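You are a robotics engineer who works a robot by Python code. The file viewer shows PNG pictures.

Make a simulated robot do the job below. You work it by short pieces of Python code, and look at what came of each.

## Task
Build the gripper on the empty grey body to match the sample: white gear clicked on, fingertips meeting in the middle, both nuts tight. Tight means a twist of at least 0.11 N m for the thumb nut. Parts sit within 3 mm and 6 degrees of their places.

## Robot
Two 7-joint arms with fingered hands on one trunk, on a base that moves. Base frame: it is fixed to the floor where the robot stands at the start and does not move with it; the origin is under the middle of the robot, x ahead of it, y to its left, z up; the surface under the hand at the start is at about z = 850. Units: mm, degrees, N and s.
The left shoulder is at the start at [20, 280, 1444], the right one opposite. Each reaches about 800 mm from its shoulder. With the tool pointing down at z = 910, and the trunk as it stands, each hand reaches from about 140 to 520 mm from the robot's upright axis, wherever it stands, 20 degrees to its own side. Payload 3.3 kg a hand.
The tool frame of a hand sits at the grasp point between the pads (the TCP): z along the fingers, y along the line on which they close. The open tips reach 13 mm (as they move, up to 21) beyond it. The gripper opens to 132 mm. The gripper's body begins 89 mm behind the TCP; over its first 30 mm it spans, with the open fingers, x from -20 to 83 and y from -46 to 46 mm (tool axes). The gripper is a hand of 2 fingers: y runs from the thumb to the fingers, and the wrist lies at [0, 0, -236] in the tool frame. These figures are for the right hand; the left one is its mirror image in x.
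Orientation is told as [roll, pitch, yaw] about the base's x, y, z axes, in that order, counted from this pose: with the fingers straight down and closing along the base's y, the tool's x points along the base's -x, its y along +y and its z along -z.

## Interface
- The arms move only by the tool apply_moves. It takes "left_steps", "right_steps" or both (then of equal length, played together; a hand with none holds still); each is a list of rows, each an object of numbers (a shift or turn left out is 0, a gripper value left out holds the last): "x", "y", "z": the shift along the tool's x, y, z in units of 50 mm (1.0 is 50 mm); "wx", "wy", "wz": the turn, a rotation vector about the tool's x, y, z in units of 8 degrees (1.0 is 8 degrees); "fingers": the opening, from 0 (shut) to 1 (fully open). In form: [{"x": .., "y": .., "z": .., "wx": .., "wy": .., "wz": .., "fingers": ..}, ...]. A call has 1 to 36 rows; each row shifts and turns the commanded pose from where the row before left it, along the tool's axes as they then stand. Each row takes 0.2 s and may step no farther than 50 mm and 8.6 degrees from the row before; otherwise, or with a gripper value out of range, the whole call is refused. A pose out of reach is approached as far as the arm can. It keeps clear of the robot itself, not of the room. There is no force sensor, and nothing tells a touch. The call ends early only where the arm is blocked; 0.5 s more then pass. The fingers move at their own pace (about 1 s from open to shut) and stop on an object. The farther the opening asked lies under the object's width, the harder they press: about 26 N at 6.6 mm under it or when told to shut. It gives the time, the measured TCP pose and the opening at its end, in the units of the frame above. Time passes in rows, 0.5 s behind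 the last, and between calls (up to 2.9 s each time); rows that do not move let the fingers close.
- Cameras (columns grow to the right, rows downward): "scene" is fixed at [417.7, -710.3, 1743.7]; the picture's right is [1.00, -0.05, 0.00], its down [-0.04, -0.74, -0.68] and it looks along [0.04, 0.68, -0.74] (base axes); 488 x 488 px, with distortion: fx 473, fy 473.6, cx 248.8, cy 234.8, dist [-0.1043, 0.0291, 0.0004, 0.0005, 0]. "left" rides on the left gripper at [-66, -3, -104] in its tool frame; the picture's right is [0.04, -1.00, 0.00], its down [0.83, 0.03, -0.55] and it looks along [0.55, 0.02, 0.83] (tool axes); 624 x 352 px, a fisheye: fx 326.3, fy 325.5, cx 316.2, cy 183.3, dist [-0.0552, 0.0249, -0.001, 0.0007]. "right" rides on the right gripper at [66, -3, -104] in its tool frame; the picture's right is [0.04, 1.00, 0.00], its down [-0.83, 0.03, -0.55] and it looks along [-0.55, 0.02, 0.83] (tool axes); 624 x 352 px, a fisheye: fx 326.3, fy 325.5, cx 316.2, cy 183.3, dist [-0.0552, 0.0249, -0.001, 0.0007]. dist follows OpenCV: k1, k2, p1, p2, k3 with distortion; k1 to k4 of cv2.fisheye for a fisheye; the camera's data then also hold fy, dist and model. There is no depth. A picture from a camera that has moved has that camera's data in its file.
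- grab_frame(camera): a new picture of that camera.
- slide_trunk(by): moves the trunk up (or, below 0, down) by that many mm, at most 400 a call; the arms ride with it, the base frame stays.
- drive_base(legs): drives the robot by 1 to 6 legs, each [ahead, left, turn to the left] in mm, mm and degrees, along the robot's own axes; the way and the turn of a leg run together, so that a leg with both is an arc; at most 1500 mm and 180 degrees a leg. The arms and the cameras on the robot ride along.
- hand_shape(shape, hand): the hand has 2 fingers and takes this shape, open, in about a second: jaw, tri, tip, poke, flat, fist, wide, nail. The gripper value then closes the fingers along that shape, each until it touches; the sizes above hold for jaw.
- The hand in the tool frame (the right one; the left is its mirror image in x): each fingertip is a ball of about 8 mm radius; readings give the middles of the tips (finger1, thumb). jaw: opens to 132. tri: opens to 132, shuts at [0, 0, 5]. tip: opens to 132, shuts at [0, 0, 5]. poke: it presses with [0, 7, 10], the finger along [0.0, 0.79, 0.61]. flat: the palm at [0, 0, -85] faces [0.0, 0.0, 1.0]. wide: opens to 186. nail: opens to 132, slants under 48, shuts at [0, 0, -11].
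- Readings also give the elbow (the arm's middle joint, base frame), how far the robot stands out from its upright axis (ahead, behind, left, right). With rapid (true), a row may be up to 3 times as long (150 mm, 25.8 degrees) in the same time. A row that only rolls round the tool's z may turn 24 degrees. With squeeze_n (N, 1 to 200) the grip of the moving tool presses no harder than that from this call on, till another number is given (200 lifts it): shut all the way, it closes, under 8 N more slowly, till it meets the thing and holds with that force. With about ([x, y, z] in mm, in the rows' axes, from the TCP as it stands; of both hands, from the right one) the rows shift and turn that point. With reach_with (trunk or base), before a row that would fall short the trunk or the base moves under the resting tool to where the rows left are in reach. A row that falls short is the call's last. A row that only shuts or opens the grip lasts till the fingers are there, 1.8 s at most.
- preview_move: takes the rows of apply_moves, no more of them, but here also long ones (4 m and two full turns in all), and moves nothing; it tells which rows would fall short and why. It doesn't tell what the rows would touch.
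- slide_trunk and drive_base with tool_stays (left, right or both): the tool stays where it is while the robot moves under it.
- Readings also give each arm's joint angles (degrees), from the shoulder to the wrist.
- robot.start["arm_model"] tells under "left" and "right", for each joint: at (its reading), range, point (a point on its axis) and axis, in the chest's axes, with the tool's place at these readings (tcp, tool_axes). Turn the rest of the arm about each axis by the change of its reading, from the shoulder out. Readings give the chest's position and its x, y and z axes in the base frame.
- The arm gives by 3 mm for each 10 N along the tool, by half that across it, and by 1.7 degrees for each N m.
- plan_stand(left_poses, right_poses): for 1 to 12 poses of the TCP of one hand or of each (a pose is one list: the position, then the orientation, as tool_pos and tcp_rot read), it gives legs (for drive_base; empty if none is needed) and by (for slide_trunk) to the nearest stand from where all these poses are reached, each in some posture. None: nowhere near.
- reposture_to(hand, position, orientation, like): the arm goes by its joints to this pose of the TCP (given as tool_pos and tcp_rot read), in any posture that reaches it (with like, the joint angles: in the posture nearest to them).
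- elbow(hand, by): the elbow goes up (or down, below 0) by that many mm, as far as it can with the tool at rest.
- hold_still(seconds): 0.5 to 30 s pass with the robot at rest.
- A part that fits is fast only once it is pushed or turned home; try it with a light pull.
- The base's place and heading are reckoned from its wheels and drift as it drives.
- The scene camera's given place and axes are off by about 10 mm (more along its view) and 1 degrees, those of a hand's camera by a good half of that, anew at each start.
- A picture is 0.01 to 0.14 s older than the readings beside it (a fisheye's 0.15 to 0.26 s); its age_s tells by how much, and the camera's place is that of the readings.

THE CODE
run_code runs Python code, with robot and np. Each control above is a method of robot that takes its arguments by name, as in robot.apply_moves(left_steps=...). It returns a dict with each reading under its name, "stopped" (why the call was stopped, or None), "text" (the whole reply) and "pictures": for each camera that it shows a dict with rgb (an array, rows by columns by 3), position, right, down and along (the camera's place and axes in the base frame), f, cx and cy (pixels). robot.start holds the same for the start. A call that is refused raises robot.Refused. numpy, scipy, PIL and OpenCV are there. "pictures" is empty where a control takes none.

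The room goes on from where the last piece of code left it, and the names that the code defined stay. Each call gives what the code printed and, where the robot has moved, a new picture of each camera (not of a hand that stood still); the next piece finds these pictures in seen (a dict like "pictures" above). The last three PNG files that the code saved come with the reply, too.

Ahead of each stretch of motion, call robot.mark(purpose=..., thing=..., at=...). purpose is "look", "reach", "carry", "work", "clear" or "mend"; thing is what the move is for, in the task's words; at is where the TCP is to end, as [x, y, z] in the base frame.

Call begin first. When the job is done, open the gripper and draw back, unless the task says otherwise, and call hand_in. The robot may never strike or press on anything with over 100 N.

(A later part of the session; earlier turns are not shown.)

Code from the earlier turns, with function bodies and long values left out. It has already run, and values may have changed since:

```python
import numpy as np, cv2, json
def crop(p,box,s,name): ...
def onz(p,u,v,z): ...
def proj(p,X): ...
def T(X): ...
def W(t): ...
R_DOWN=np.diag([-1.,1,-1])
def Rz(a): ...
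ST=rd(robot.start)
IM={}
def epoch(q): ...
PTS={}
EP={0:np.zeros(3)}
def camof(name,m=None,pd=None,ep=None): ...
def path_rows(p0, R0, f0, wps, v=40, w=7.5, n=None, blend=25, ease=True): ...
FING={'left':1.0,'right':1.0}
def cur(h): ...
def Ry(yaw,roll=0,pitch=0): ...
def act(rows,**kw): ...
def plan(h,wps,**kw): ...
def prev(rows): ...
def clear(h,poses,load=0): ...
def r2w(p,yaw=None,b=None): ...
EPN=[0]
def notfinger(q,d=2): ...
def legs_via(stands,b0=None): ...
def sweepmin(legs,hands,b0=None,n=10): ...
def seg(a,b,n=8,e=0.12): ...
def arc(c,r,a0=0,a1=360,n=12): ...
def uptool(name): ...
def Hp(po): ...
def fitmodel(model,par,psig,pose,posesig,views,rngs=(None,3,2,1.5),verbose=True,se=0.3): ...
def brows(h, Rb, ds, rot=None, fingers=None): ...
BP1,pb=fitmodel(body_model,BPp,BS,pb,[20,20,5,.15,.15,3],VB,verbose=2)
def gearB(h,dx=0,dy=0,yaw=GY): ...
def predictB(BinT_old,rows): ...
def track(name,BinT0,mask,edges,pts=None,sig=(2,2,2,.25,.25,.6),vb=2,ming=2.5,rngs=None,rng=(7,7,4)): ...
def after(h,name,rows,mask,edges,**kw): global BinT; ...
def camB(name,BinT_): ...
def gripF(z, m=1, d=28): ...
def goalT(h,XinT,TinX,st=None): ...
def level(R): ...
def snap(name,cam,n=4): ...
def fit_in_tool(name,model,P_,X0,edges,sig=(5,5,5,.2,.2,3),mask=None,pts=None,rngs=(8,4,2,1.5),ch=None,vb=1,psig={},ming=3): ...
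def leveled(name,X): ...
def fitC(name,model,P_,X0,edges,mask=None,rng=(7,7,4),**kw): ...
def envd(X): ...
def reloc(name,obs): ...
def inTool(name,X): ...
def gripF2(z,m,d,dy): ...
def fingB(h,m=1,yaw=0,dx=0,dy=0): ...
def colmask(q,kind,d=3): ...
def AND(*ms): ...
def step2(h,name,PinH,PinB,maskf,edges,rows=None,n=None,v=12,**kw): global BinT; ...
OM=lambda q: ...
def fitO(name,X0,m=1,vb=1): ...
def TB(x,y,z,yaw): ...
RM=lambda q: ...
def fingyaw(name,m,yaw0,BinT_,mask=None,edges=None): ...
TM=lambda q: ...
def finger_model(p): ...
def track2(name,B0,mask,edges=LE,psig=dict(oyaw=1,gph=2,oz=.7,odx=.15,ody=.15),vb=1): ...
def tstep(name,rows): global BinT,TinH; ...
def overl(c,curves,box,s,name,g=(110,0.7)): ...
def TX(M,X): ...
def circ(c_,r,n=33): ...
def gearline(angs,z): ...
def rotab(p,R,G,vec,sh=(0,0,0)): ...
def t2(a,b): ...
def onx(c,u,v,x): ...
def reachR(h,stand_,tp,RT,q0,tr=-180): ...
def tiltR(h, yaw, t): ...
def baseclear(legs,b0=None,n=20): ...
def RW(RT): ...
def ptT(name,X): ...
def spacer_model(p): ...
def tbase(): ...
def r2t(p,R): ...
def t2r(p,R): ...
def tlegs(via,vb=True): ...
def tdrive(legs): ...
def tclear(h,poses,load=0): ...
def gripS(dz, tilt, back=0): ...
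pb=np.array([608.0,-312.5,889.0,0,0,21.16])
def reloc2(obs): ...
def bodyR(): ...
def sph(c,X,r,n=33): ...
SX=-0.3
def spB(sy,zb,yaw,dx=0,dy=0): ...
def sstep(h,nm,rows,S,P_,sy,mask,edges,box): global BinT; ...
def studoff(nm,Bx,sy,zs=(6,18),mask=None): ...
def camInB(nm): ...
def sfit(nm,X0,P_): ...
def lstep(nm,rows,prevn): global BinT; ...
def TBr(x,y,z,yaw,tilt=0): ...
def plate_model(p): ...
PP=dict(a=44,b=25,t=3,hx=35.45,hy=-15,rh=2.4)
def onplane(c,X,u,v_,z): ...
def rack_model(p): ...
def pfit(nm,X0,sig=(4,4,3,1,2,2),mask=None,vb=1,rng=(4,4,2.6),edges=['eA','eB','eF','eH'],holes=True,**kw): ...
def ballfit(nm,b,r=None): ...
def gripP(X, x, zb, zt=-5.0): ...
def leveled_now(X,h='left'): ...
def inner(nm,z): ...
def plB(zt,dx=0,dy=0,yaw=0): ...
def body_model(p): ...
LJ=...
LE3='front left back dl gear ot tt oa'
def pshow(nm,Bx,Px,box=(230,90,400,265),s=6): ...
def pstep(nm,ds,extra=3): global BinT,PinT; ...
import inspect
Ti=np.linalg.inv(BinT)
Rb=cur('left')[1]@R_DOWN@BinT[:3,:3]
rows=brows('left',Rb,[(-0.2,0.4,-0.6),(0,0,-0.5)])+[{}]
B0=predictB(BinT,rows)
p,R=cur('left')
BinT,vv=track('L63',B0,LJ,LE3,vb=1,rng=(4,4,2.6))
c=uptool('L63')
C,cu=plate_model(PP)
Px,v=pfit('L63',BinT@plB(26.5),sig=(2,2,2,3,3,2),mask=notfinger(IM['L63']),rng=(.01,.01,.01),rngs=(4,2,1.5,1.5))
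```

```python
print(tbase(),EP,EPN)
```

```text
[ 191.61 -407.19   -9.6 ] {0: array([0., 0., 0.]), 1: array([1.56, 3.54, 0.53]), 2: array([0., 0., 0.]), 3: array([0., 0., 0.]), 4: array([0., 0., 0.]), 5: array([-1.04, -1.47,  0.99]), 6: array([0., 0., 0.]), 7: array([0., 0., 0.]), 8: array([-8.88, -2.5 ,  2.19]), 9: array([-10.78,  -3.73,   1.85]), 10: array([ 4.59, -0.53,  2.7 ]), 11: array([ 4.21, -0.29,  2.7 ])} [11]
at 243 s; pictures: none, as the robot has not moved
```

```python
print(T(PTS['nut1']),T(PTS['nut2']))
print([k for k in IM])
qL=[100,37,-114,118,-55,-7,18];qR=[111.3, 24.9, -107.4, 137.5, -70.6, 6.6, 40.4]
n1=T(PTS['nut1']);n2=T(PTS['nut2'])
for st in [(20,70,45),(50,120,50),(45,120,30),(45,120,20),(45,120,10)]:
    for yaw in(30,60,90): print(st,yaw,reachR('right',st,[n1[0],n1[1],848],Ry(yaw),qR))
for st in [(45,120,-14),(45,120,0),(55,140,-5),(45,120,10),(45,120,20)]:
    for yaw,t in((180,0),(180,10),(180,20),(90,0)): print(st,yaw,t,reachR('left',st,[n2[0],n2[1],848],tiltR('left',yaw,t),qL))
```

```text
[312.62 350.88 863.89] [619.98 471.09 862.11]
['S0', 'L0', 'R0', 'L1', 'L2', 'R2', 'L3', 'L4', 'S1', 'L5', 'R3', 'R4', 'R5', 'R6', 'R7', 'R8', 'L6', 'R9', 'L7', 'L8', 'L9', 'L10', 'L11', 'L12', 'R10', 'R11', 'R12', 'R13', 'R14', 'R15', 'R16', 'R17', 'R18', 'R19', 'R20', 'R21', 'R22', 'R23', 'R24', 'L13', 'L14', 'L15', 'L16', 'L17', 'R25', 'L18', 'R26', 'R27', 'R28', 'R29', 'R30', 'R31', 'R32', 'R33', 'R34', 'R35', 'R36', 'R37', 'R38', 'R39', 'R40', 'R41', 'R42', 'L19', 'L20', 'L21', 'L22', 'L23', 'L24', 'L24b', 'L25', 'L26', 'L26b', 'L27', 'L28', 'L29', 'L30', 'S2', 'R43', 'R44', 'L31', 'R45', 'R46', 'R47', 'R48', 'L32', 'L33', 'L34', 'L35', 'L36', 'R49', 'L37', 'R50', 'R51', 'R52', 'R53', 'R54', 'R55', 'R56', 'L38', 'L39', 'L40', 'L40b', 'L41', 'L42',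 'L43', 'L44', 'L45', 'L46', 'L47', 'L47b', 'L48', 'L49', 'L49b', 'L50', 'L51', 'L52', 'L53', 'L54', 'L55', 'L56', 'L57', 'L58', 'L59', 'L60', 'L61', 'L62', 'L63']
(20, 70, 45) 30 (array([  83.,  -21., -118.,   44.,  -67.,   14.,   84.]), 0.1, array([ 329.,  158., 1221.]))
(20, 70, 45) 60 (array([  84.,  -21., -120.,   44.,  -66.,   15.,   55.]), 0.2, array([ 329.,  158., 1222.]))
(20, 70, 45) 90 (array([  84.,  -21., -120.,   45.,  -66.,   16.,   26.]), 0.3, array([ 330.,  158., 1224.]))
(50, 120, 50) 30 (array([  83.,   -4., -109.,   80.,  -71.,   -3.,  104.]), 0.0, array([ 429.,  203., 1222.]))
(50, 120, 50) 60 (array([  86.,   -5., -113.,   81.,  -67.,   -1.,   77.]), 0.0, array([ 426.,  206., 1232.]))
(50, 120, 50) 90 (array([  88.,   -6., -117.,   82.,  -63.,    2.,   49.]), 0.0, array([ 423.,  209., 1244.]))
(45, 120, 30) 30 (array([ 71., -21., -88.,  50., -81., -19.,  68.]), 24.6, array([ 354.,  122., 1179.]))
(45, 120, 30) 60 (array([ 71., -21., -89.,  50., -81., -19.,  39.]), 24.6, array([ 354.,  122., 1179.]))
(45, 120, 30) 90 (array([ 71., -21., -89.,  50., -81., -19.,   9.]), 24.6, array([ 354.,  122., 1179.]))
(45, 120, 20) 30 (array([ 68., -21., -87.,  56., -78., -23.,  62.]), 61.0, array([ 346.,   67., 1168.]))
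(45, 120, 20) 60 (array([ 68., -21., -87.,  56., -78., -23.,  32.]), 61.0, array([ 346.,   67., 1168.]))
(45, 120, 20) 90 (array([ 68., -21., -87.,  56., -78., -23.,   2.]), 61.0, array([ 346.,   67., 1168.]))
(45, 120, 10) 30 (array([ 64., -21., -85.,  61., -76., -27.,  54.]), 96.0, array([ 325.,   14., 1152.]))
(45, 120, 10) 60 (array([ 64., -21., -85.,  61., -76., -27.,  24.]), 96.0, array([ 325.,   14., 1152.]))
(45, 120, 10) 90 (array([ 64., -21., -85.,  61., -76., -27.,  -6.]), 96.0, array([ 325.,   14., 1152.]))
(45, 120, -14) 180 0 (array([  87.,   30., -140.,   38.,  -49.,   36.,   37.]), 0.1, array([ 415.,  449., 1229.]))
(45, 120, -14) 180 10 (array([  86.,   46., -118.,   61.,  -53.,    6.,   34.]), 0.0, array([ 391.,  518., 1237.]))
(45, 120, -14) 180 20 (array([  85.,   55., -117.,   78.,  -44.,   -9.,   37.]), 0.0, array([ 366.,  558., 1237.]))
(45, 120, -14) 90 0 (array([  88.,   31., -145.,   41.,  -45.,   37.,  -48.]), 0.1, array([ 416.,  451., 1235.]))
(45, 120, 0) 180 0 (array([  81.,    8., -145.,   19.,  -47.,   44.,   36.]), 37.2, array([ 350.,  423., 1199.]))
(45, 120, 0) 180 10 (array([  79.,    8., -145.,   17.,  -41.,   41.,   39.]), 2.3, array([ 348.,  424., 1190.]))
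(45, 120, 0) 180 20 (array([  82.,   27., -116.,   49.,  -45.,    4.,   30.]), 0.0, array([ 334.,  504., 1218.]))
(45, 120, 0) 90 0 (array([  81.,    8., -145.,   19.,  -47.,   44.,  -54.]), 37.2, array([ 350.,  423., 1199.]))
(55, 140, -5) 180 0 (array([  81.,   11., -145.,   20.,  -50.,   46.,   37.]), 11.5, array([ 385.,  431., 1198.]))
(55, 140, -5) 180 10 (array([  85.,   26., -122.,   46.,  -52.,   14.,   34.]), 0.0, array([ 378.,  496., 1227.]))
(55, 140, -5) 180 20 (array([  83.,   38., -114.,   67.,  -46.,   -6.,   36.]), 0.0, array([ 356.,  551., 1227.]))
(55, 140, -5) 90 0 (array([  81.,   11., -145.,   20.,  -50.,   46.,  -53.]), 11.5, array([ 385.,  431., 1198.]))
(45, 120, 10) 180 0 (array([  82.,   -1., -145.,   19.,  -44.,   41.,   37.]), 72.6, array([ 302.,  423., 1200.]))
(45, 120, 10) 180 10 (array([  80.,   -1., -145.,   17.,  -38.,   38.,   40.]), 38.7, array([ 299.,  423., 1191.]))
(45, 120, 10) 180 20 (array([  77.,   -1., -145.,   15.,  -31.,   34.,   42.]), 6.9, array([ 296.,  425., 1178.]))
(45, 120, 10) 90 0 (array([  82.,   -1., -145.,   19.,  -44.,   41.,  -53.]), 72.7, array([ 302.,  423., 1200.]))
(45, 120, 20) 180 0 (array([  82.,  -10., -145.,   18.,  -41.,   39.,   38.]), 108.8, array([ 254.,  418., 1202.]))
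(45, 120, 20) 180 10 (array([  80.,  -10., -145.,   16.,  -36.,   35.,   39.]), 76.0, array([ 252.,  418., 1192.]))
(45, 120, 20) 180 20 (array([  77.,  -10., -145.,   15.,  -29.,   31.,   41.]), 45.4, array([ 248.,  420., 1180.]))
(45, 120, 20) 90 0 (array([  82.,  -10., -145.,   18.,  -41.,   39.,  -52.]), 108.8, array([ 254.,  418., 1202.]))
at 243 s; pictures: none, as the robot has not moved
```

```python
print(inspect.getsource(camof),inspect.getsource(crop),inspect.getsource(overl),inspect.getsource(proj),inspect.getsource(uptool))
res=[]
for k in IM:
    if k[0]=='S': continue
    try: c=camof(k)
    except Exception as e: continue
    for n in('nut1','nut2'):
        uv=proj(c,[PTS[n]])[0];d=np.linalg.norm(np.array(c['position'])-PTS[n])
        if 0<uv[0]<624 and 0<uv[1]<352 and (PTS[n]-c['position'])@np.array(c['along'])>0: res.append((round(d),k,n,np.round(uv)))
res.sort(key=lambda x:x[0]);print(res[:16])
```

```text
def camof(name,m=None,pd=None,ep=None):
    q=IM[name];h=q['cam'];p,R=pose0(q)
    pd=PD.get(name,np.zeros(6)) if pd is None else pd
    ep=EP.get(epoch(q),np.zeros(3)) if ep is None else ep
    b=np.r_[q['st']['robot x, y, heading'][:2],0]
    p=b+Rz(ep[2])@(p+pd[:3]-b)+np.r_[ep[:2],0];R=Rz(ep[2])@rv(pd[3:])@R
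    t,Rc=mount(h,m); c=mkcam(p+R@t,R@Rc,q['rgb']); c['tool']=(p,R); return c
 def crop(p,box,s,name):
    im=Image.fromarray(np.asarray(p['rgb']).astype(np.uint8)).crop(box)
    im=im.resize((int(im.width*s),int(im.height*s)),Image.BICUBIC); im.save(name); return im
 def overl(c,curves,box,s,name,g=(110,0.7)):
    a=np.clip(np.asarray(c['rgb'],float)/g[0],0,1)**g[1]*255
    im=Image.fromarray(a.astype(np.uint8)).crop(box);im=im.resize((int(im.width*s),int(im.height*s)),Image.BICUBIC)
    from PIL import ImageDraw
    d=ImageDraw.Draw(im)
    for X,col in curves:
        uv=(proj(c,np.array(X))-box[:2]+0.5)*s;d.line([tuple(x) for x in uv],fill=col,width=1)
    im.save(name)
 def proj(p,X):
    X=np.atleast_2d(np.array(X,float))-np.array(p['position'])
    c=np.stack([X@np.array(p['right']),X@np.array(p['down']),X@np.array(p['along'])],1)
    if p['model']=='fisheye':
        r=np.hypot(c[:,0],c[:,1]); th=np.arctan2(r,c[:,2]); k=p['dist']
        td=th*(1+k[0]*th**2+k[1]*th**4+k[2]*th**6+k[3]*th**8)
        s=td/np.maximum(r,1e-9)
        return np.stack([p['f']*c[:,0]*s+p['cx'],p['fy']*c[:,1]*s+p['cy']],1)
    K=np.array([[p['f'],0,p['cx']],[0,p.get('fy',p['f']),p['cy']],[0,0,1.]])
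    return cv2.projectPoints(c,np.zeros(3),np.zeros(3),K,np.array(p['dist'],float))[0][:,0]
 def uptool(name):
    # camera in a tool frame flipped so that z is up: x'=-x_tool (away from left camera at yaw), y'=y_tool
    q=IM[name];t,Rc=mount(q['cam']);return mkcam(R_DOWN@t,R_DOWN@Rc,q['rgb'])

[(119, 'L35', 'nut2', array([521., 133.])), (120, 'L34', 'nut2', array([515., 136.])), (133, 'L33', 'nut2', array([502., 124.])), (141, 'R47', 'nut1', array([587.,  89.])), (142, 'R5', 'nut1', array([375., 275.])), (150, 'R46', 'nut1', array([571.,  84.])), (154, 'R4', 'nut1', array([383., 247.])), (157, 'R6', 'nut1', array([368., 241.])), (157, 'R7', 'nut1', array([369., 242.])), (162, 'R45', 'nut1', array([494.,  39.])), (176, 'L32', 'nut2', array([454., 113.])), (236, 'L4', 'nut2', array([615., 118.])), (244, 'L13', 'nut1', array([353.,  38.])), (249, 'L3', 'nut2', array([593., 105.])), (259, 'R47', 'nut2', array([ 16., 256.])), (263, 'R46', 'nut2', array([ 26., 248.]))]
at 243 s; pictures: none, as the robot has not moved
```

```python
from PIL import Image
def tile(items,name,s=8,hw=40,g=(200,.8)):
    ims=[]
    for k,(u,v) in items:
        a=np.clip(np.asarray(IM[k]['rgb'],float)/g[0],0,1)**g[1]*255
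        im=Image.fromarray(a.astype(np.uint8)).crop((int(u-hw),int(v-hw),int(u+hw),int(v+hw)));ims.append(im.resize((2*hw*s,2*hw*s),Image.BICUBIC))
    o=Image.new('RGB',(sum(i.width for i in ims),ims[0].height))
    x=0
    for i in ims:o.paste(i,(x,0));x+=i.width
    o.save(name)
tile([('L35',(521,133)),('R5',(375,275)),('R47',(584,89))],'a.png',s=6)
tile([('L63',(420,305)),('L33',(502,124)),('R45',(494,40))],'b.png',s=6)
```

```text
at 243 s; pictures: a.png, b.png
```

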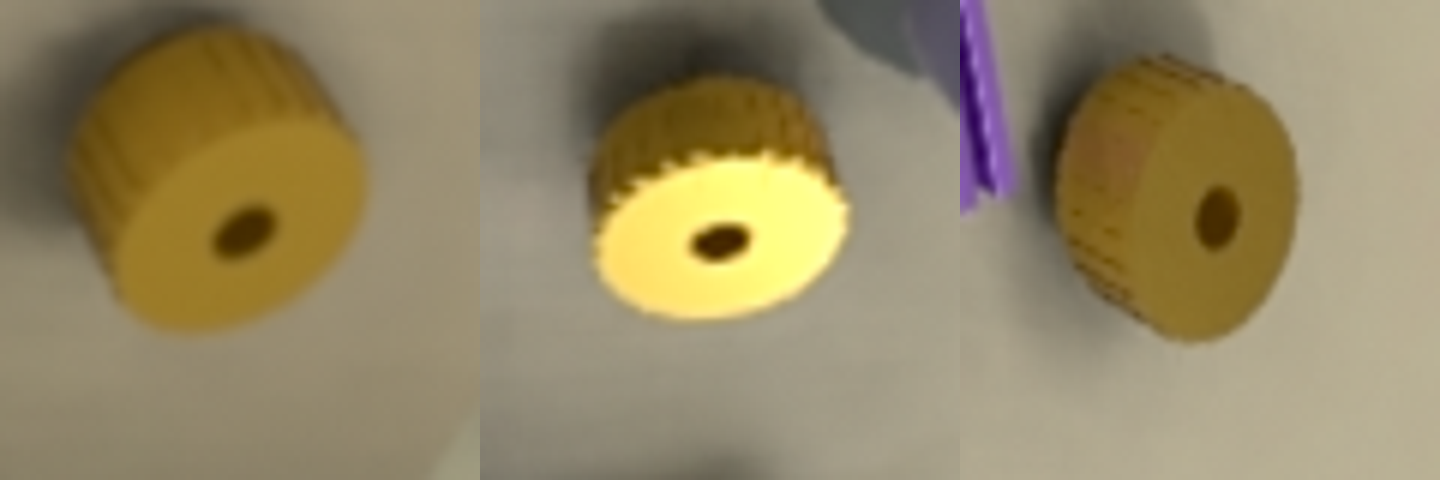

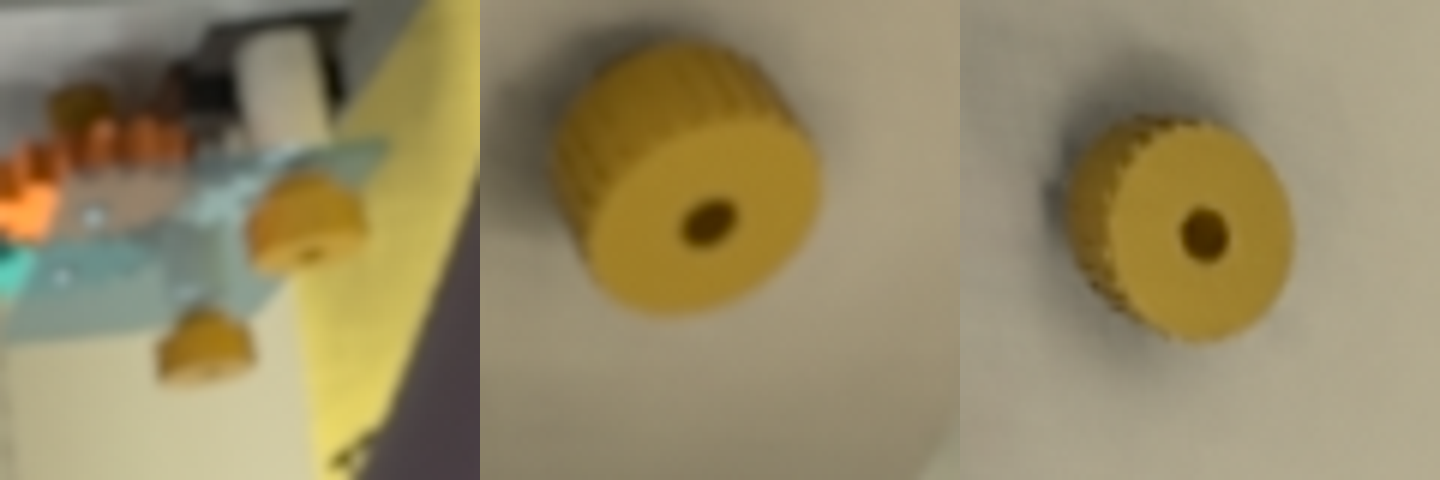

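```python
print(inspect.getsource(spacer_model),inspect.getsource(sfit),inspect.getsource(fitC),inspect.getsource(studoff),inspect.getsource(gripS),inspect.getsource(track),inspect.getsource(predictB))
tile([('L63',(422,311)),('L58',(420,303)),('L62',(421,311))],'a.png',s=10,hw=24)
ps=pb[:3]+Rz(21.16)@[0,-170,30]
for k in IM:
    if k[0]=='S': continue
    c=camof(k);uv=proj(c,[ps])[0];d=np.linalg.norm(np.array(c['position'])-ps)
    if 0<uv[0]<624 and 0<uv[1]<352 and d<260 and (ps-c['position'])@np.array(c['along'])>0: print(k,round(d),np.round(uv),end='; ')
```

```text
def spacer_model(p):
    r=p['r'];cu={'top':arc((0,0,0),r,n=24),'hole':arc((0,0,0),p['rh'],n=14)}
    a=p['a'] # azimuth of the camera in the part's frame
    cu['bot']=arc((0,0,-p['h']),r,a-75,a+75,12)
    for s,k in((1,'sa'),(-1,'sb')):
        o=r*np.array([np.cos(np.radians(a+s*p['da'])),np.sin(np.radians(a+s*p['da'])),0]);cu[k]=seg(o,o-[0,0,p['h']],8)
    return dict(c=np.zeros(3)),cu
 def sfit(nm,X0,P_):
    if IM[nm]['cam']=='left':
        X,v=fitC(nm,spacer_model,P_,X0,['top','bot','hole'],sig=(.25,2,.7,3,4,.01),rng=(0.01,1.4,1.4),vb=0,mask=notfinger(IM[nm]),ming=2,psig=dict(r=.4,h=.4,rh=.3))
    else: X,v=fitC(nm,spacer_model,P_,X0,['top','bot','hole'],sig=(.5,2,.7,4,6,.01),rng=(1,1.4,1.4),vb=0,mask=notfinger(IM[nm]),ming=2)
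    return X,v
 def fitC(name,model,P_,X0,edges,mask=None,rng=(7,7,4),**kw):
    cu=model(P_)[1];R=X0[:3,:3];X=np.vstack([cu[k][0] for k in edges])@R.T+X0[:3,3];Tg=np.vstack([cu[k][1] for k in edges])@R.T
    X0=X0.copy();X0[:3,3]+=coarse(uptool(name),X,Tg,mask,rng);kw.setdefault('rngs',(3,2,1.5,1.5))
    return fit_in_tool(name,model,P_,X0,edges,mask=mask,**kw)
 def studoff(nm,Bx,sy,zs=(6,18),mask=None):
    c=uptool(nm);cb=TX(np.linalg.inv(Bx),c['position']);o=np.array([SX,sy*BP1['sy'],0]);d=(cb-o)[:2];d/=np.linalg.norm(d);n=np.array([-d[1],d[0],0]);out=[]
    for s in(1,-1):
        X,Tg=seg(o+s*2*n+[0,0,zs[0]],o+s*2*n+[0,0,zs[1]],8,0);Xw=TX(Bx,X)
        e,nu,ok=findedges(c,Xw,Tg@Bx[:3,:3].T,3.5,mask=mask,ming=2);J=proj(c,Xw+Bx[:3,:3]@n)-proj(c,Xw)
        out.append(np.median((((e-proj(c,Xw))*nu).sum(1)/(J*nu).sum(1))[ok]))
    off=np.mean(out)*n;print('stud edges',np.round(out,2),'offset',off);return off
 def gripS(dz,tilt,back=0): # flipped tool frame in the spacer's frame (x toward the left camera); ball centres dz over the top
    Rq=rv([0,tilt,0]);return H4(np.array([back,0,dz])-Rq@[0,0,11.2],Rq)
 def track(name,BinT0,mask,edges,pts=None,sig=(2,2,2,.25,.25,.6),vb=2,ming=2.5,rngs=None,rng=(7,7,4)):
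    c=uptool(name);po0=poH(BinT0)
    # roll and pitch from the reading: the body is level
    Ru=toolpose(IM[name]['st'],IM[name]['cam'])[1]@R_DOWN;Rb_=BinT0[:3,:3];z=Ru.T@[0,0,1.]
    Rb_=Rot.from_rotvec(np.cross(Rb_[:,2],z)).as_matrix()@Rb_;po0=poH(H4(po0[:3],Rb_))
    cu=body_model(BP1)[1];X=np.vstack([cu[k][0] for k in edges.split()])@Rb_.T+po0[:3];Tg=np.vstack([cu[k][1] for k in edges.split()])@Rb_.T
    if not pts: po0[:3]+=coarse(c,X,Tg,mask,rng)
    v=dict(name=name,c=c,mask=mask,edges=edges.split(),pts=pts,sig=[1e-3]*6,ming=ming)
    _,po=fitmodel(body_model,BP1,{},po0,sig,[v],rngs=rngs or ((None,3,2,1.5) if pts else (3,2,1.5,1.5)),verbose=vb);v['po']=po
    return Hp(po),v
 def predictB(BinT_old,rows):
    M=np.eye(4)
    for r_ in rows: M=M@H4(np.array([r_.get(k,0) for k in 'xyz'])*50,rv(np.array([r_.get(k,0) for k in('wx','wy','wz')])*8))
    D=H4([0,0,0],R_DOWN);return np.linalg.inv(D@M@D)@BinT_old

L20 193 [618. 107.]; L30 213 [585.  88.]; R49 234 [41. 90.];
at 243 s; pictures: a.png
```

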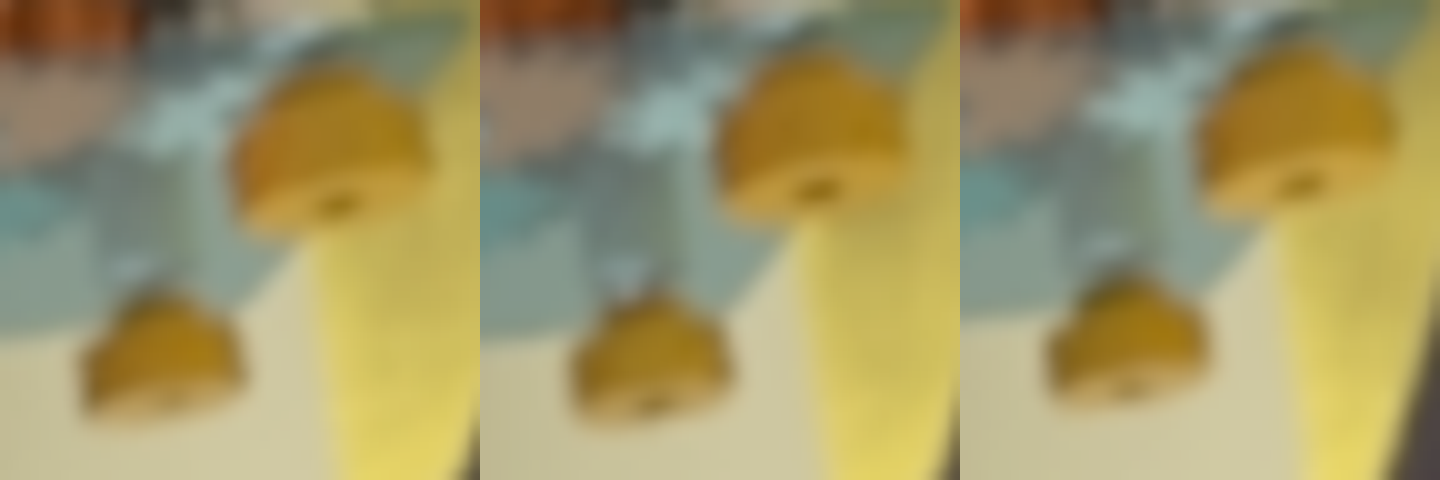

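```python
def nut_model(p):
    r=p['r'];cu={'top':arc((0,0,0),r,n=28),'hole':arc((0,0,0),p['rh'],n=14)}
    a=p['a'];cu['bot']=arc((0,0,-p['h']),r,a-70,a+70,14)
    cu['far']=arc((0,0,0),r,a+80,a+280,16)
    for s,k in((1,'sa'),(-1,'sb')):
        o=r*np.array([np.cos(np.radians(a+s*p['da'])),np.sin(np.radians(a+s*p['da'])),0]);cu[k]=seg(o,o-[0,0,p['h']],6)
    return dict(c=np.zeros(3)),cu
def nutfitW(nm,uv,z0,box=None,r=10,out='a.png'):
    c=camof(nm);X=onz(c,uv[0],uv[1],z0);d=np.array(c['position'])-X
    P_=dict(r=r,rh=2.1,h=9,a=np.degrees(np.arctan2(d[1],d[0])),da=85)
    v=dict(name=nm,c=c,edges=['top','hole','bot'],sig=[1e-3]*6,ming=2,pts={'c':uv})
    P2,po=fitmodel(nut_model,P_,dict(r=1.5,rh=.5,h=2),np.r_[X,0,0,0],[10,10,.01,.5,.5,.01],[v],rngs=(3,2,1.5,1.5),verbose=2)
    cu=nut_model(P2)[1];u,vv=map(int,uv)
    overl(c,[(TX(Hp(po),cu[k][0]),'lime') for k in('top','hole','bot')]+[(circ(np.r_[po[:2],849.9],5),'red')],(u-40,vv-40,u+40,vv+30),8,out,g=(200,.8))
    return P2,po
nutfitW('L35',(521.5,131),862,out='a.png');nutfitW('R5',(374.6,275),862,out='b.png');nutfitW('R47',(586.5,85),862,out='c.png')
```

```text
{'r': (8.9, 0.06), 'rh': (2.11, 0.06), 'h': (10.2, 0.21)}
L35 [-0. -0.  0.  0. -0.  0.] {'.c': [-0.3, 0.3], 'top': (27, 0.0), 'hole': (14, 0.01), 'bot': (4, -0.0)}
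pose [404.63 664.11 862.    -0.21   0.23  -0.  ] sd [0.05 0.06 0.01 0.38 0.38 0.01] cost 11.0
{'r': (9.14, 0.06), 'rh': (2.17, 0.07), 'h': (8.02, 0.14)}
R5 [ 0.  0.  0. -0.  0. -0.] {'.c': [0.2, -0.1], 'top': (28, 0.02), 'hole': (14, 0.04), 'bot': (14, -0.05)}
pose [162.38 443.03 862.     0.32  -0.17  -0.  ] sd [0.05 0.07 0.01 0.4  0.4  0.01] cost 7.3
{'r': (9.09, 0.06), 'rh': (2.26, 0.07), 'h': (7.91, 0.16)}
R47 [-0. -0.  0.  0.  0.  0.] {'.c': [-0.2, -0.1], 'top': (24, -0.08), 'hole': (14, 0.01), 'bot': (14, 0.01)}
pose [162.35 439.28 862.    -0.36  -0.19  -0.  ] sd [0.07 0.05 0.01 0.44 0.42 0.01] cost 15.4
at 243 s; pictures: a.png, b.png, c.png
```

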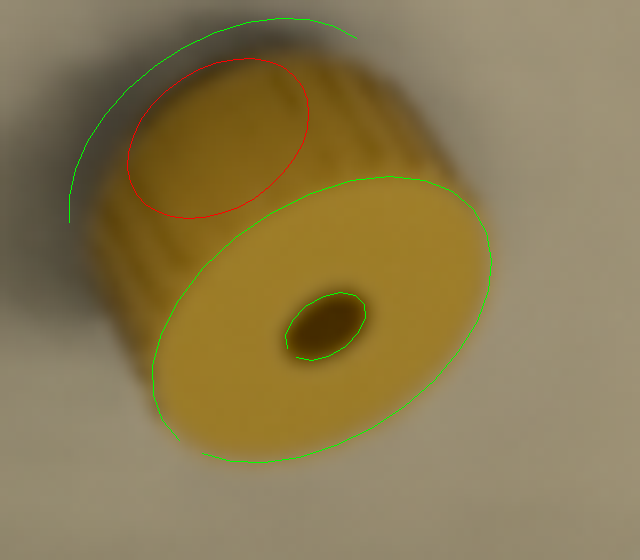

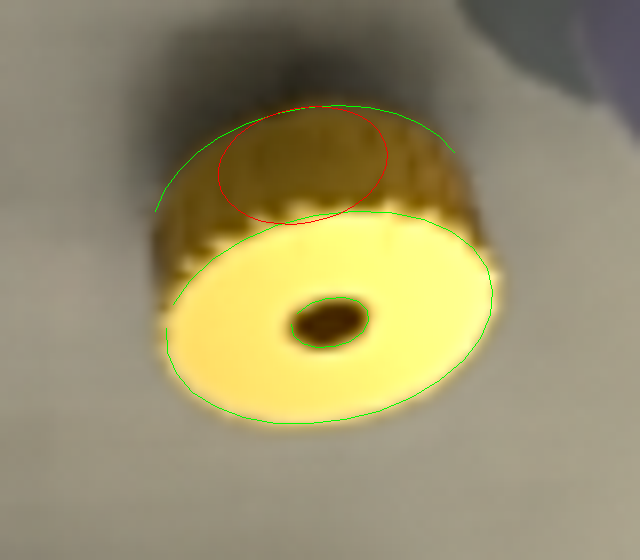

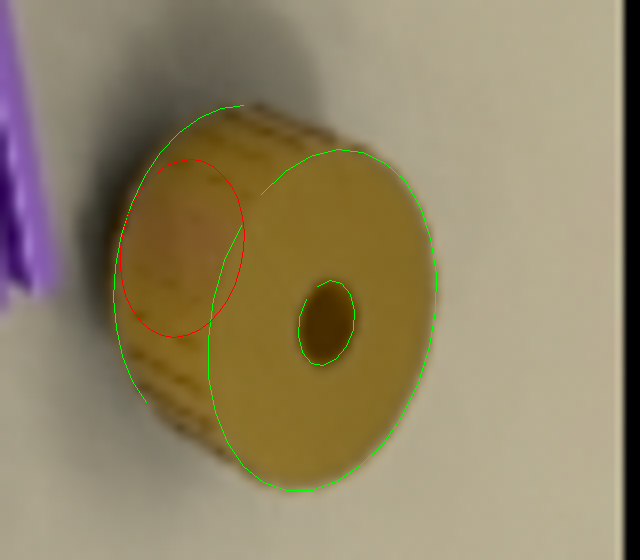

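```python
for k in['L32','L33','L35','R45','R47','R5']:
    q=IM[k];c=camof(k);p,R=c['tool'];h=q['cam'];e=EP[epoch(q)];b=np.array(q['st']['robot x, y, heading'])+e
    print(k,'stand',T(np.r_[b[:2],0])[:2],b[2]-21.4,'tcp',T(p),'z axis',T(R[:,2]),'x',T(R[:,0]),'el',T(np.array(q['st'][h+'_elbow'])+[e[0],e[1],0]),q['st'][h+'_joint angles'],clear(h,[(p,R)]))
c=camof('L33')
overl(c,[([W([x,y,850]) for y in np.linspace(200,700,30)],col) for x,col in((675,'red'),(685,'lime'),(695,'blue'))],(0,0,624,352),2,'a.png',g=(220,.8))
c=camof('L32')
overl(c,[([W([x,y,850]) for y in np.linspace(200,700,30)],col) for x,col in((675,'red'),(685,'lime'),(695,'blue'))],(0,0,624,352),2,'b.png',g=(220,.8))
```

```text
L32 stand [ 43.21 120.08] -13.545219901928565 tcp [612.82 398.65 906.1 ] z axis [ 0.34 -0.   -0.94] x [ 0.94 -0.    0.34] el [ 391.23  525.23 1277.4 ] [96.8, 49.3, -118.0, 90.0, -54.5, -12.2, 52.9] {'wall': 58, 'bluebox': 85}
L33 stand [ 43.21 120.08] -13.545219901928565 tcp [642.73 398.04 866.8 ] z axis [ 0.34 -0.   -0.94] x [ 0.94 -0.    0.34] el [ 406.49  494.55 1250.1 ] [90.1, 43.5, -118.4, 75.9, -48.1, -8.4, 47.0] {'wall': 28, 'bluebox': 75}
L35 stand [ 43.21 120.08] -13.545219901928565 tcp [651.46 399.36 853.45] z axis [ 0.34 -0.   -0.94] x [ 0.94 -0.    0.34] el [ 410.73  485.91 1243.1 ] [88.3, 41.1, -120.0, 71.1, -45.3, -6.4, 46.1] {'wall': 19, 'bluebox': 76}
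R45 stand [ 42.59 110.8 ] 51.19121183974995 tcp [392.55 408.05 915.1 ] z axis [-0. -0. -1.] x [ 0.04 -1.    0.  ] el [ 416.35  192.45 1270.7 ] [93.7, -5.1, -111.9, 56.5, -72.9, 14.7, 22.2] {'bluebox': 11}
R47 stand [ 42.59 110.8 ] 51.19121183974995 tcp [416.18 399.97 869.21] z axis [ 0. -0. -1.] x [ 0.01 -1.    0.  ] el [ 422.94  192.55 1240.6 ] [88.1, -4.0, -115.1, 51.5, -68.5, 13.0, 19.4] {'bluebox': 2}
R5 stand [24.74 67.89] 44.427016130465866 tcp [320.6  298.98 866.64] z axis [ 0.  0. -1.] x [-0.4  -0.92 -0.  ] el [ 392.34  129.19 1274.5 ] [95.1, -8.7, -122.4, 78.6, -57.9, 10.2, 66.9] {'poster': 114, 'bluebox': 92}
at 243 s; pictures: a.png, b.png
```

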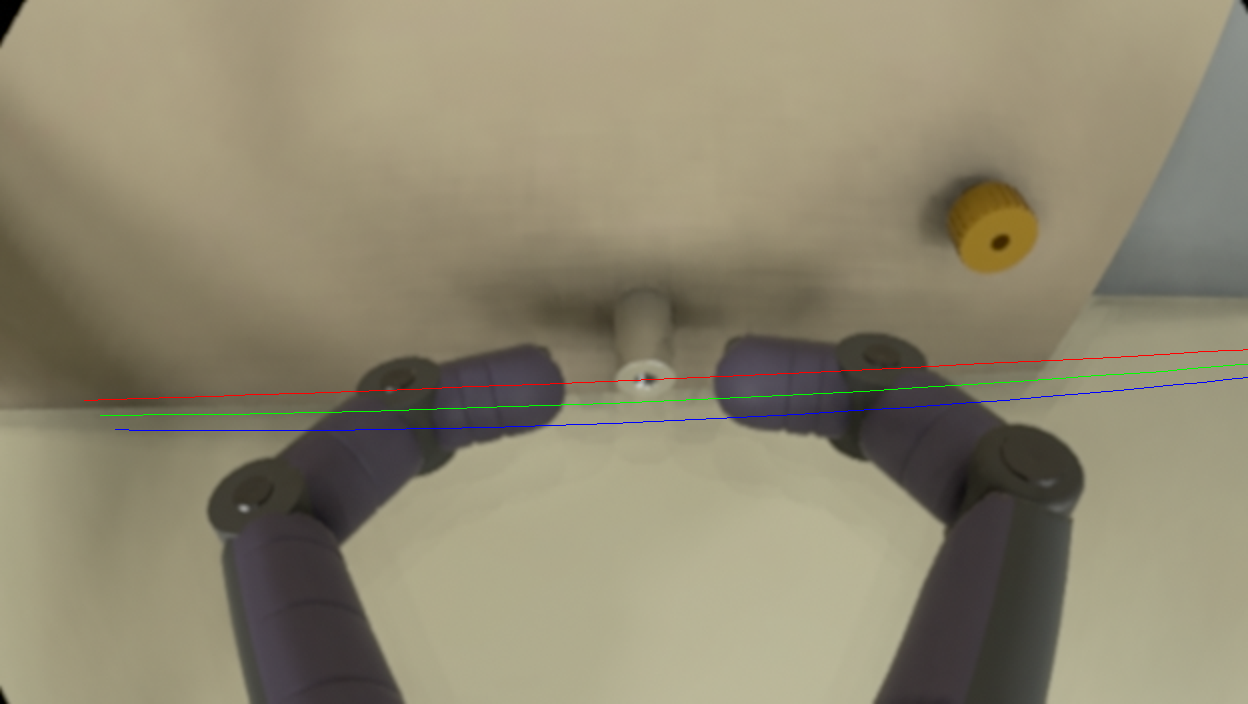

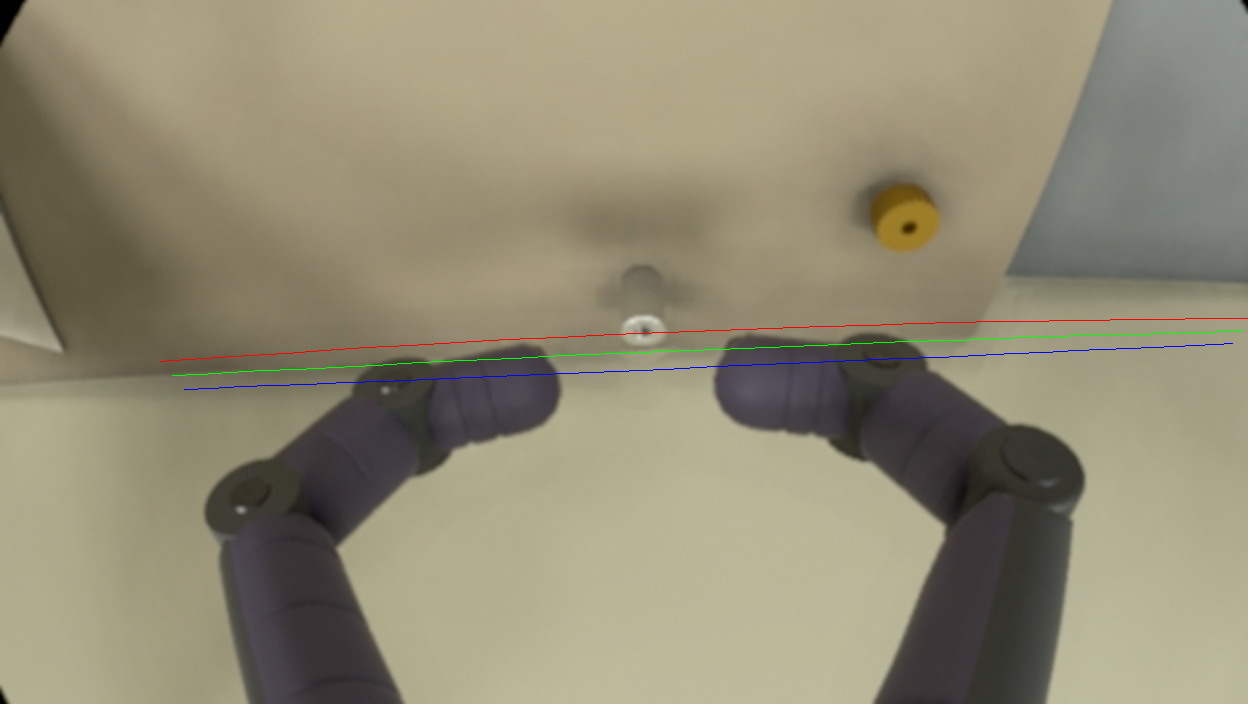

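```python
p,R=cur('left')
pc,Rc=r2w([258,170,985],159)
wps=[(p+[0,0,45],None,0.45),(pc,Rc,0.45)]
rowsL,poses=path_rows(p,R,FING['left'],wps,v=45,w=8)
print(len(rowsL),tclear('left',poses),pc,p);prev({'left':rowsL})
hands={'left':(*r2t(pc,Rc),0),'right':(*r2t(*cur('right')),0)}
b0=tbase();legs=legs_via([(-55,-150,22),(42,112,48)],b0);print(np.round(legs),sweepmin(legs,hands,b0=b0,n=20),baseclear(legs,b0))
print(reachR('right',(42,112,48),[n1[0],n1[1],848],Ry(30),qR))
for yaw,t in((145,0),(145,3),(150,3),(135,3)):
    RT=tiltR('left',yaw,t);print(yaw,t,reachR('left',(50,125,-14),[n2[0],n2[1],848],RT,qL),clear('left',[(W([n2[0],n2[1],848]),RW(RT))]))
```

```text
8 {'poster': 118} [ 475.69 -295.76  985.  ] [ 588.1 -311.1  925.2]
every row is in reach
left fingertips at the last pose, as now bent (base frame): [[455.0, -328.0, 981.0], [496.0, -265.0, 982.0]]
[[-112.  302.   53.]
 [ 232.  160.   26.]] {'left': 29, 'right': 55} {'l1': 134, 'l2': 98, 'l3': 134}
(array([  83.,   -7., -110.,   73.,  -70.,   -1.,   99.]), 0.0, array([ 410.,  190., 1222.]))
145 0 (array([  89.,   32., -143.,   45.,  -46.,   34.,    7.]), 0.0, array([ 420.,  461., 1241.])) {'wall': 0, 'bluebox': 111}
145 3 (array([  89.,   37., -136.,   50.,  -48.,   28.,    4.]), 0.0, array([ 414.,  482., 1244.])) {'wall': 13, 'bluebox': 106}
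150 3 (array([  89.,   37., -134.,   50.,  -49.,   26.,    8.]), 0.0, array([ 413.,  483., 1242.])) {'wall': 13, 'bluebox': 101}
135 3 (array([  90.,   36., -140.,   50.,  -45.,   30.,   -4.]), 0.0, array([ 415.,  480., 1246.])) {'wall': 11, 'bluebox': 116}
at 243 s; pictures: scene
```

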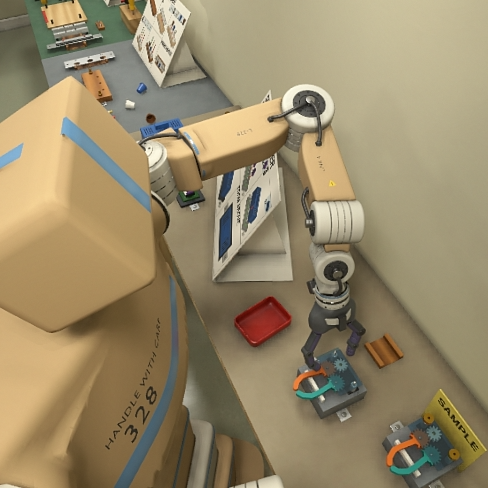

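```python
wps=[(p+[0,0,58],None,0.45),(pc,Rc,0.45)]
rowsL,poses=path_rows(p,R,FING['left'],wps,v=42,w=8)
print([np.round(x[0]-p) for x in poses])
robot.mark(purpose='clear',thing='clear plate',at=[float(x) for x in pc])
r=act({'left':rowsL})
legs=tlegs([(-58,-150,22),(42,112,48)])
```

```text
[array([ 0.,  0., 15.]), array([-1.,  0., 44.]), array([-13.,   2.,  58.]), array([-32.,   4.,  59.]), array([-51.,   7.,  59.]), array([-70.,  10.,  59.]), array([-89.,  12.,  59.]), array([-105.,   14.,   60.]), array([-112.,   15.,   60.])]
t 245.2 stopped None base [187.4, -406.9, -12.3] chest [192.8, -411.9, 1261.9]
left [475.0, -296.6, 986.8] [0.0, -0.1, 147.1] w 59.0 tips [[-0.3, 37.3, 4.7], [-1.2, -38.8, 4.0]] q [112.3, 21.4, -106.9, 137.1, -69.4, 7.3, 93.6] el [547.1, -120.0, 1358.9]
[[-115.0, 302.0, 53.0], [234.0, 159.0, 26.0]] {'left': 31, 'right': 57} {'l1': 134, 'l2': 99, 'l3': 134}
at 245 s; pictures: scene, left
```

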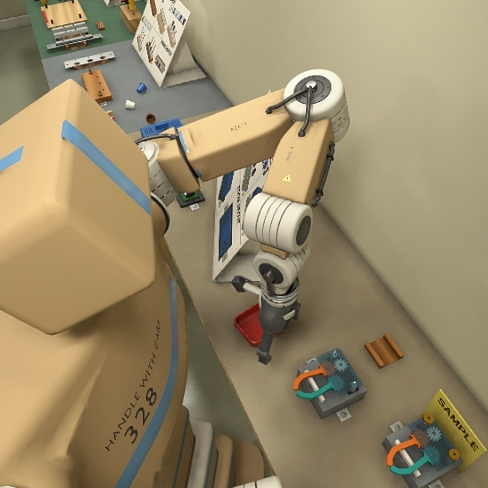

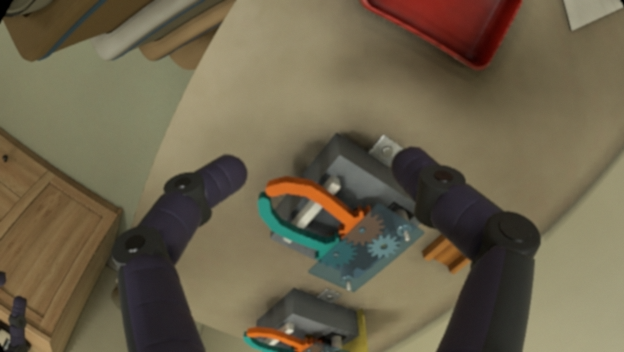

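```python
for via in[(-58,-150,22),(-75,-170,22),(-70,-200,20),(-65,-180,28),(-80,-200,15)]:
    print(via,end=' ');tlegs([via,(42,112,48)])
```

```text
(-58, -150, 22) [[-115.0, 302.0, 53.0], [234.0, 159.0, 26.0]] {'left': 31, 'right': 57} {'l1': 134, 'l2': 99, 'l3': 134}
(-75, -170, 22) [[-131.0, 280.0, 53.0], [260.0, 165.0, 26.0]] {'left': 38, 'right': 62} {'l1': 134, 'l2': 100, 'l3': 134}
(-70, -200, 20) [[-127.0, 246.0, 51.0], [270.0, 198.0, 28.0]] {'left': 40, 'right': 48} {'l1': 134, 'l2': 100, 'l3': 134}
(-65, -180, 28) [[-106.0, 279.0, 59.0], [265.0, 165.0, 20.0]] {'left': 35, 'right': 62} {'l1': 134, 'l2': 96, 'l3': 134}
(-80, -200, 15) [[-147.0, 238.0, 46.0], [271.0, 205.0, 33.0]] {'left': 45, 'right': 47} {'l1': 134, 'l2': 100, 'l3': 134}
at 245 s; pictures: none, as the robot has not moved
```

```python
legs=tlegs([(-75,-170,22),(42,112,48)])
robot.mark(purpose='reach',thing='first thumb nut',at=[163.0,441.0,848.0])
r=tdrive(legs);print(tbase(),T(np.r_[tbase()[:2],0]))
q=snap('R57','right',6);q=snap('L64','left',6)
for nm,f in(('R57','a.png'),('L64','b.png')):
    c=camof(nm);overl(c,[(sph(c,PTS[k],3),'lime') for k in('nut1','nut2','boxc0','boxc1') if (PTS[k]-c['position'])@np.array(c['along'])>0],(0,0,624,352),2,f,g=(230,.85))
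```

```text
[[-131.0, 280.0, 53.0], [260.0, 165.0, 26.0]] {'left': 38, 'right': 62} {'l1': 134, 'l2': 100, 'l3': 134}
t 250.3 stopped None base [30.4, 119.7, 64.7] chest [33.5, 127.2, 1262.5]
left [-16.8, 427.0, 986.0] [0.0, -0.2, -135.7] w 59.0 tips [[-0.3, 37.3, 4.7], [-1.2, -38.8, 4.0]] q [112.3, 21.5, -106.9, 137.1, -69.4, 7.5, 93.4] el [-175.2, 534.5, 1360.7]
right [312.6, 276.5, 985.1] [0.3, 0.1, 135.0] w 22.7 tips [[0.1, 19.5, 4.9], [-0.1, -19.7, 3.8]] q [111.7, 25.0, -107.2, 137.4, -70.6, 7.1, 40.4] el [492.7, 216.4, 1354.6]
[  9.97 111.42  67.4 ] [ 49.94 100.1    0.  ]
at 250 s; pictures: scene, right, left, a.png, b.png
```

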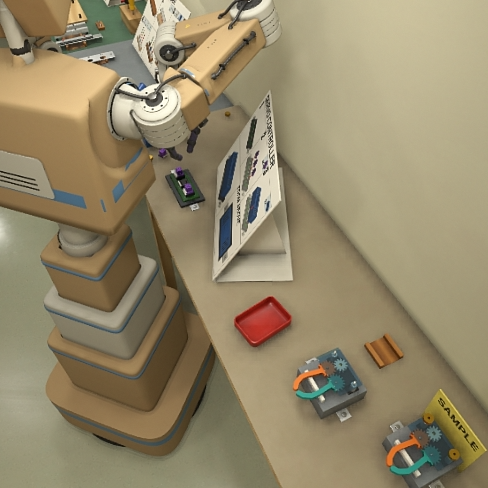

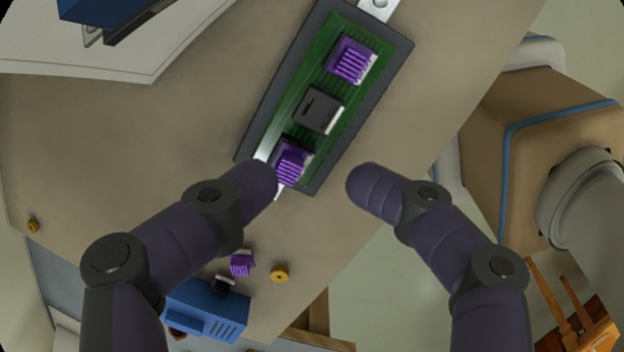

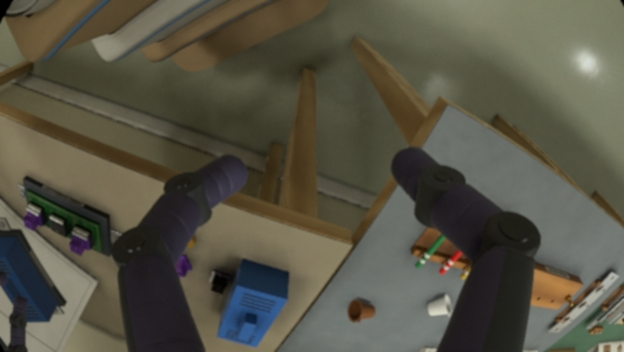

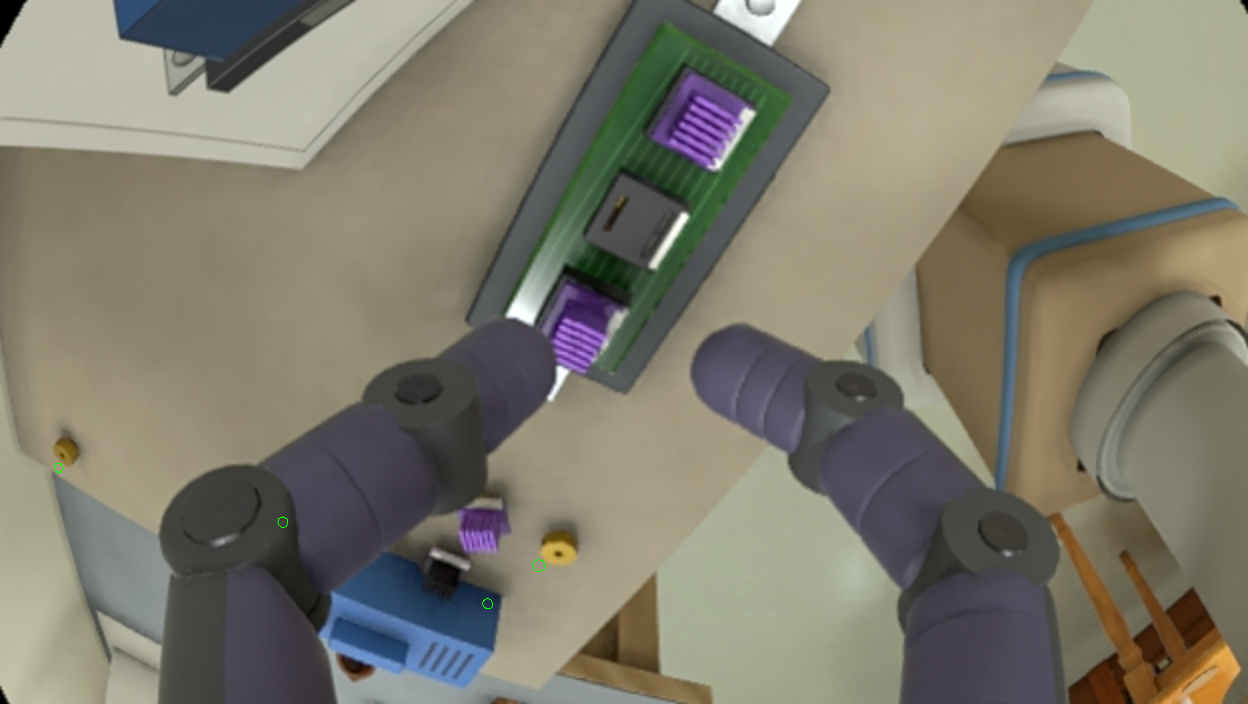

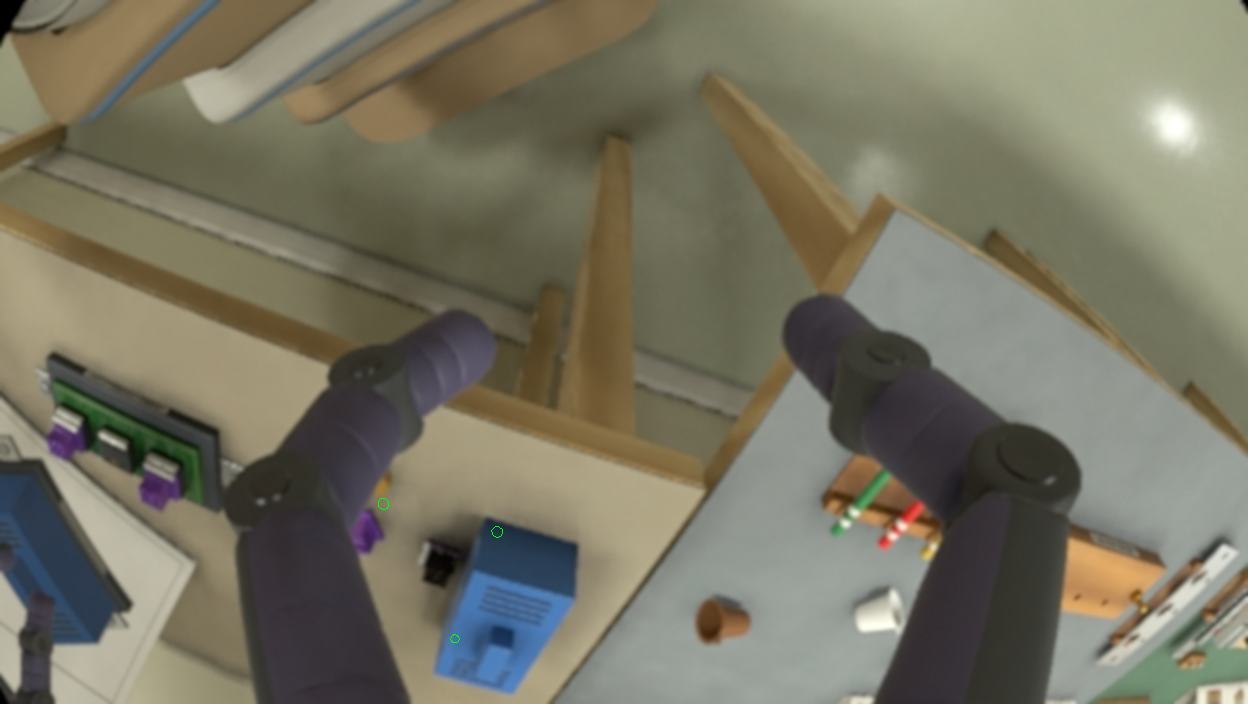

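```python
PTS['nut1']=np.array([162.6,441.0,862.]);PTS['nut2']=np.array([404.8,664.3,862.])
tile([('R57',(279,276)),('R57',(32,227)),('R57',(250,298)),('L64',(242,260))],'a.png',s=12,hw=14,g=(230,.85))
```

```text
at 250 s; pictures: a.png
```

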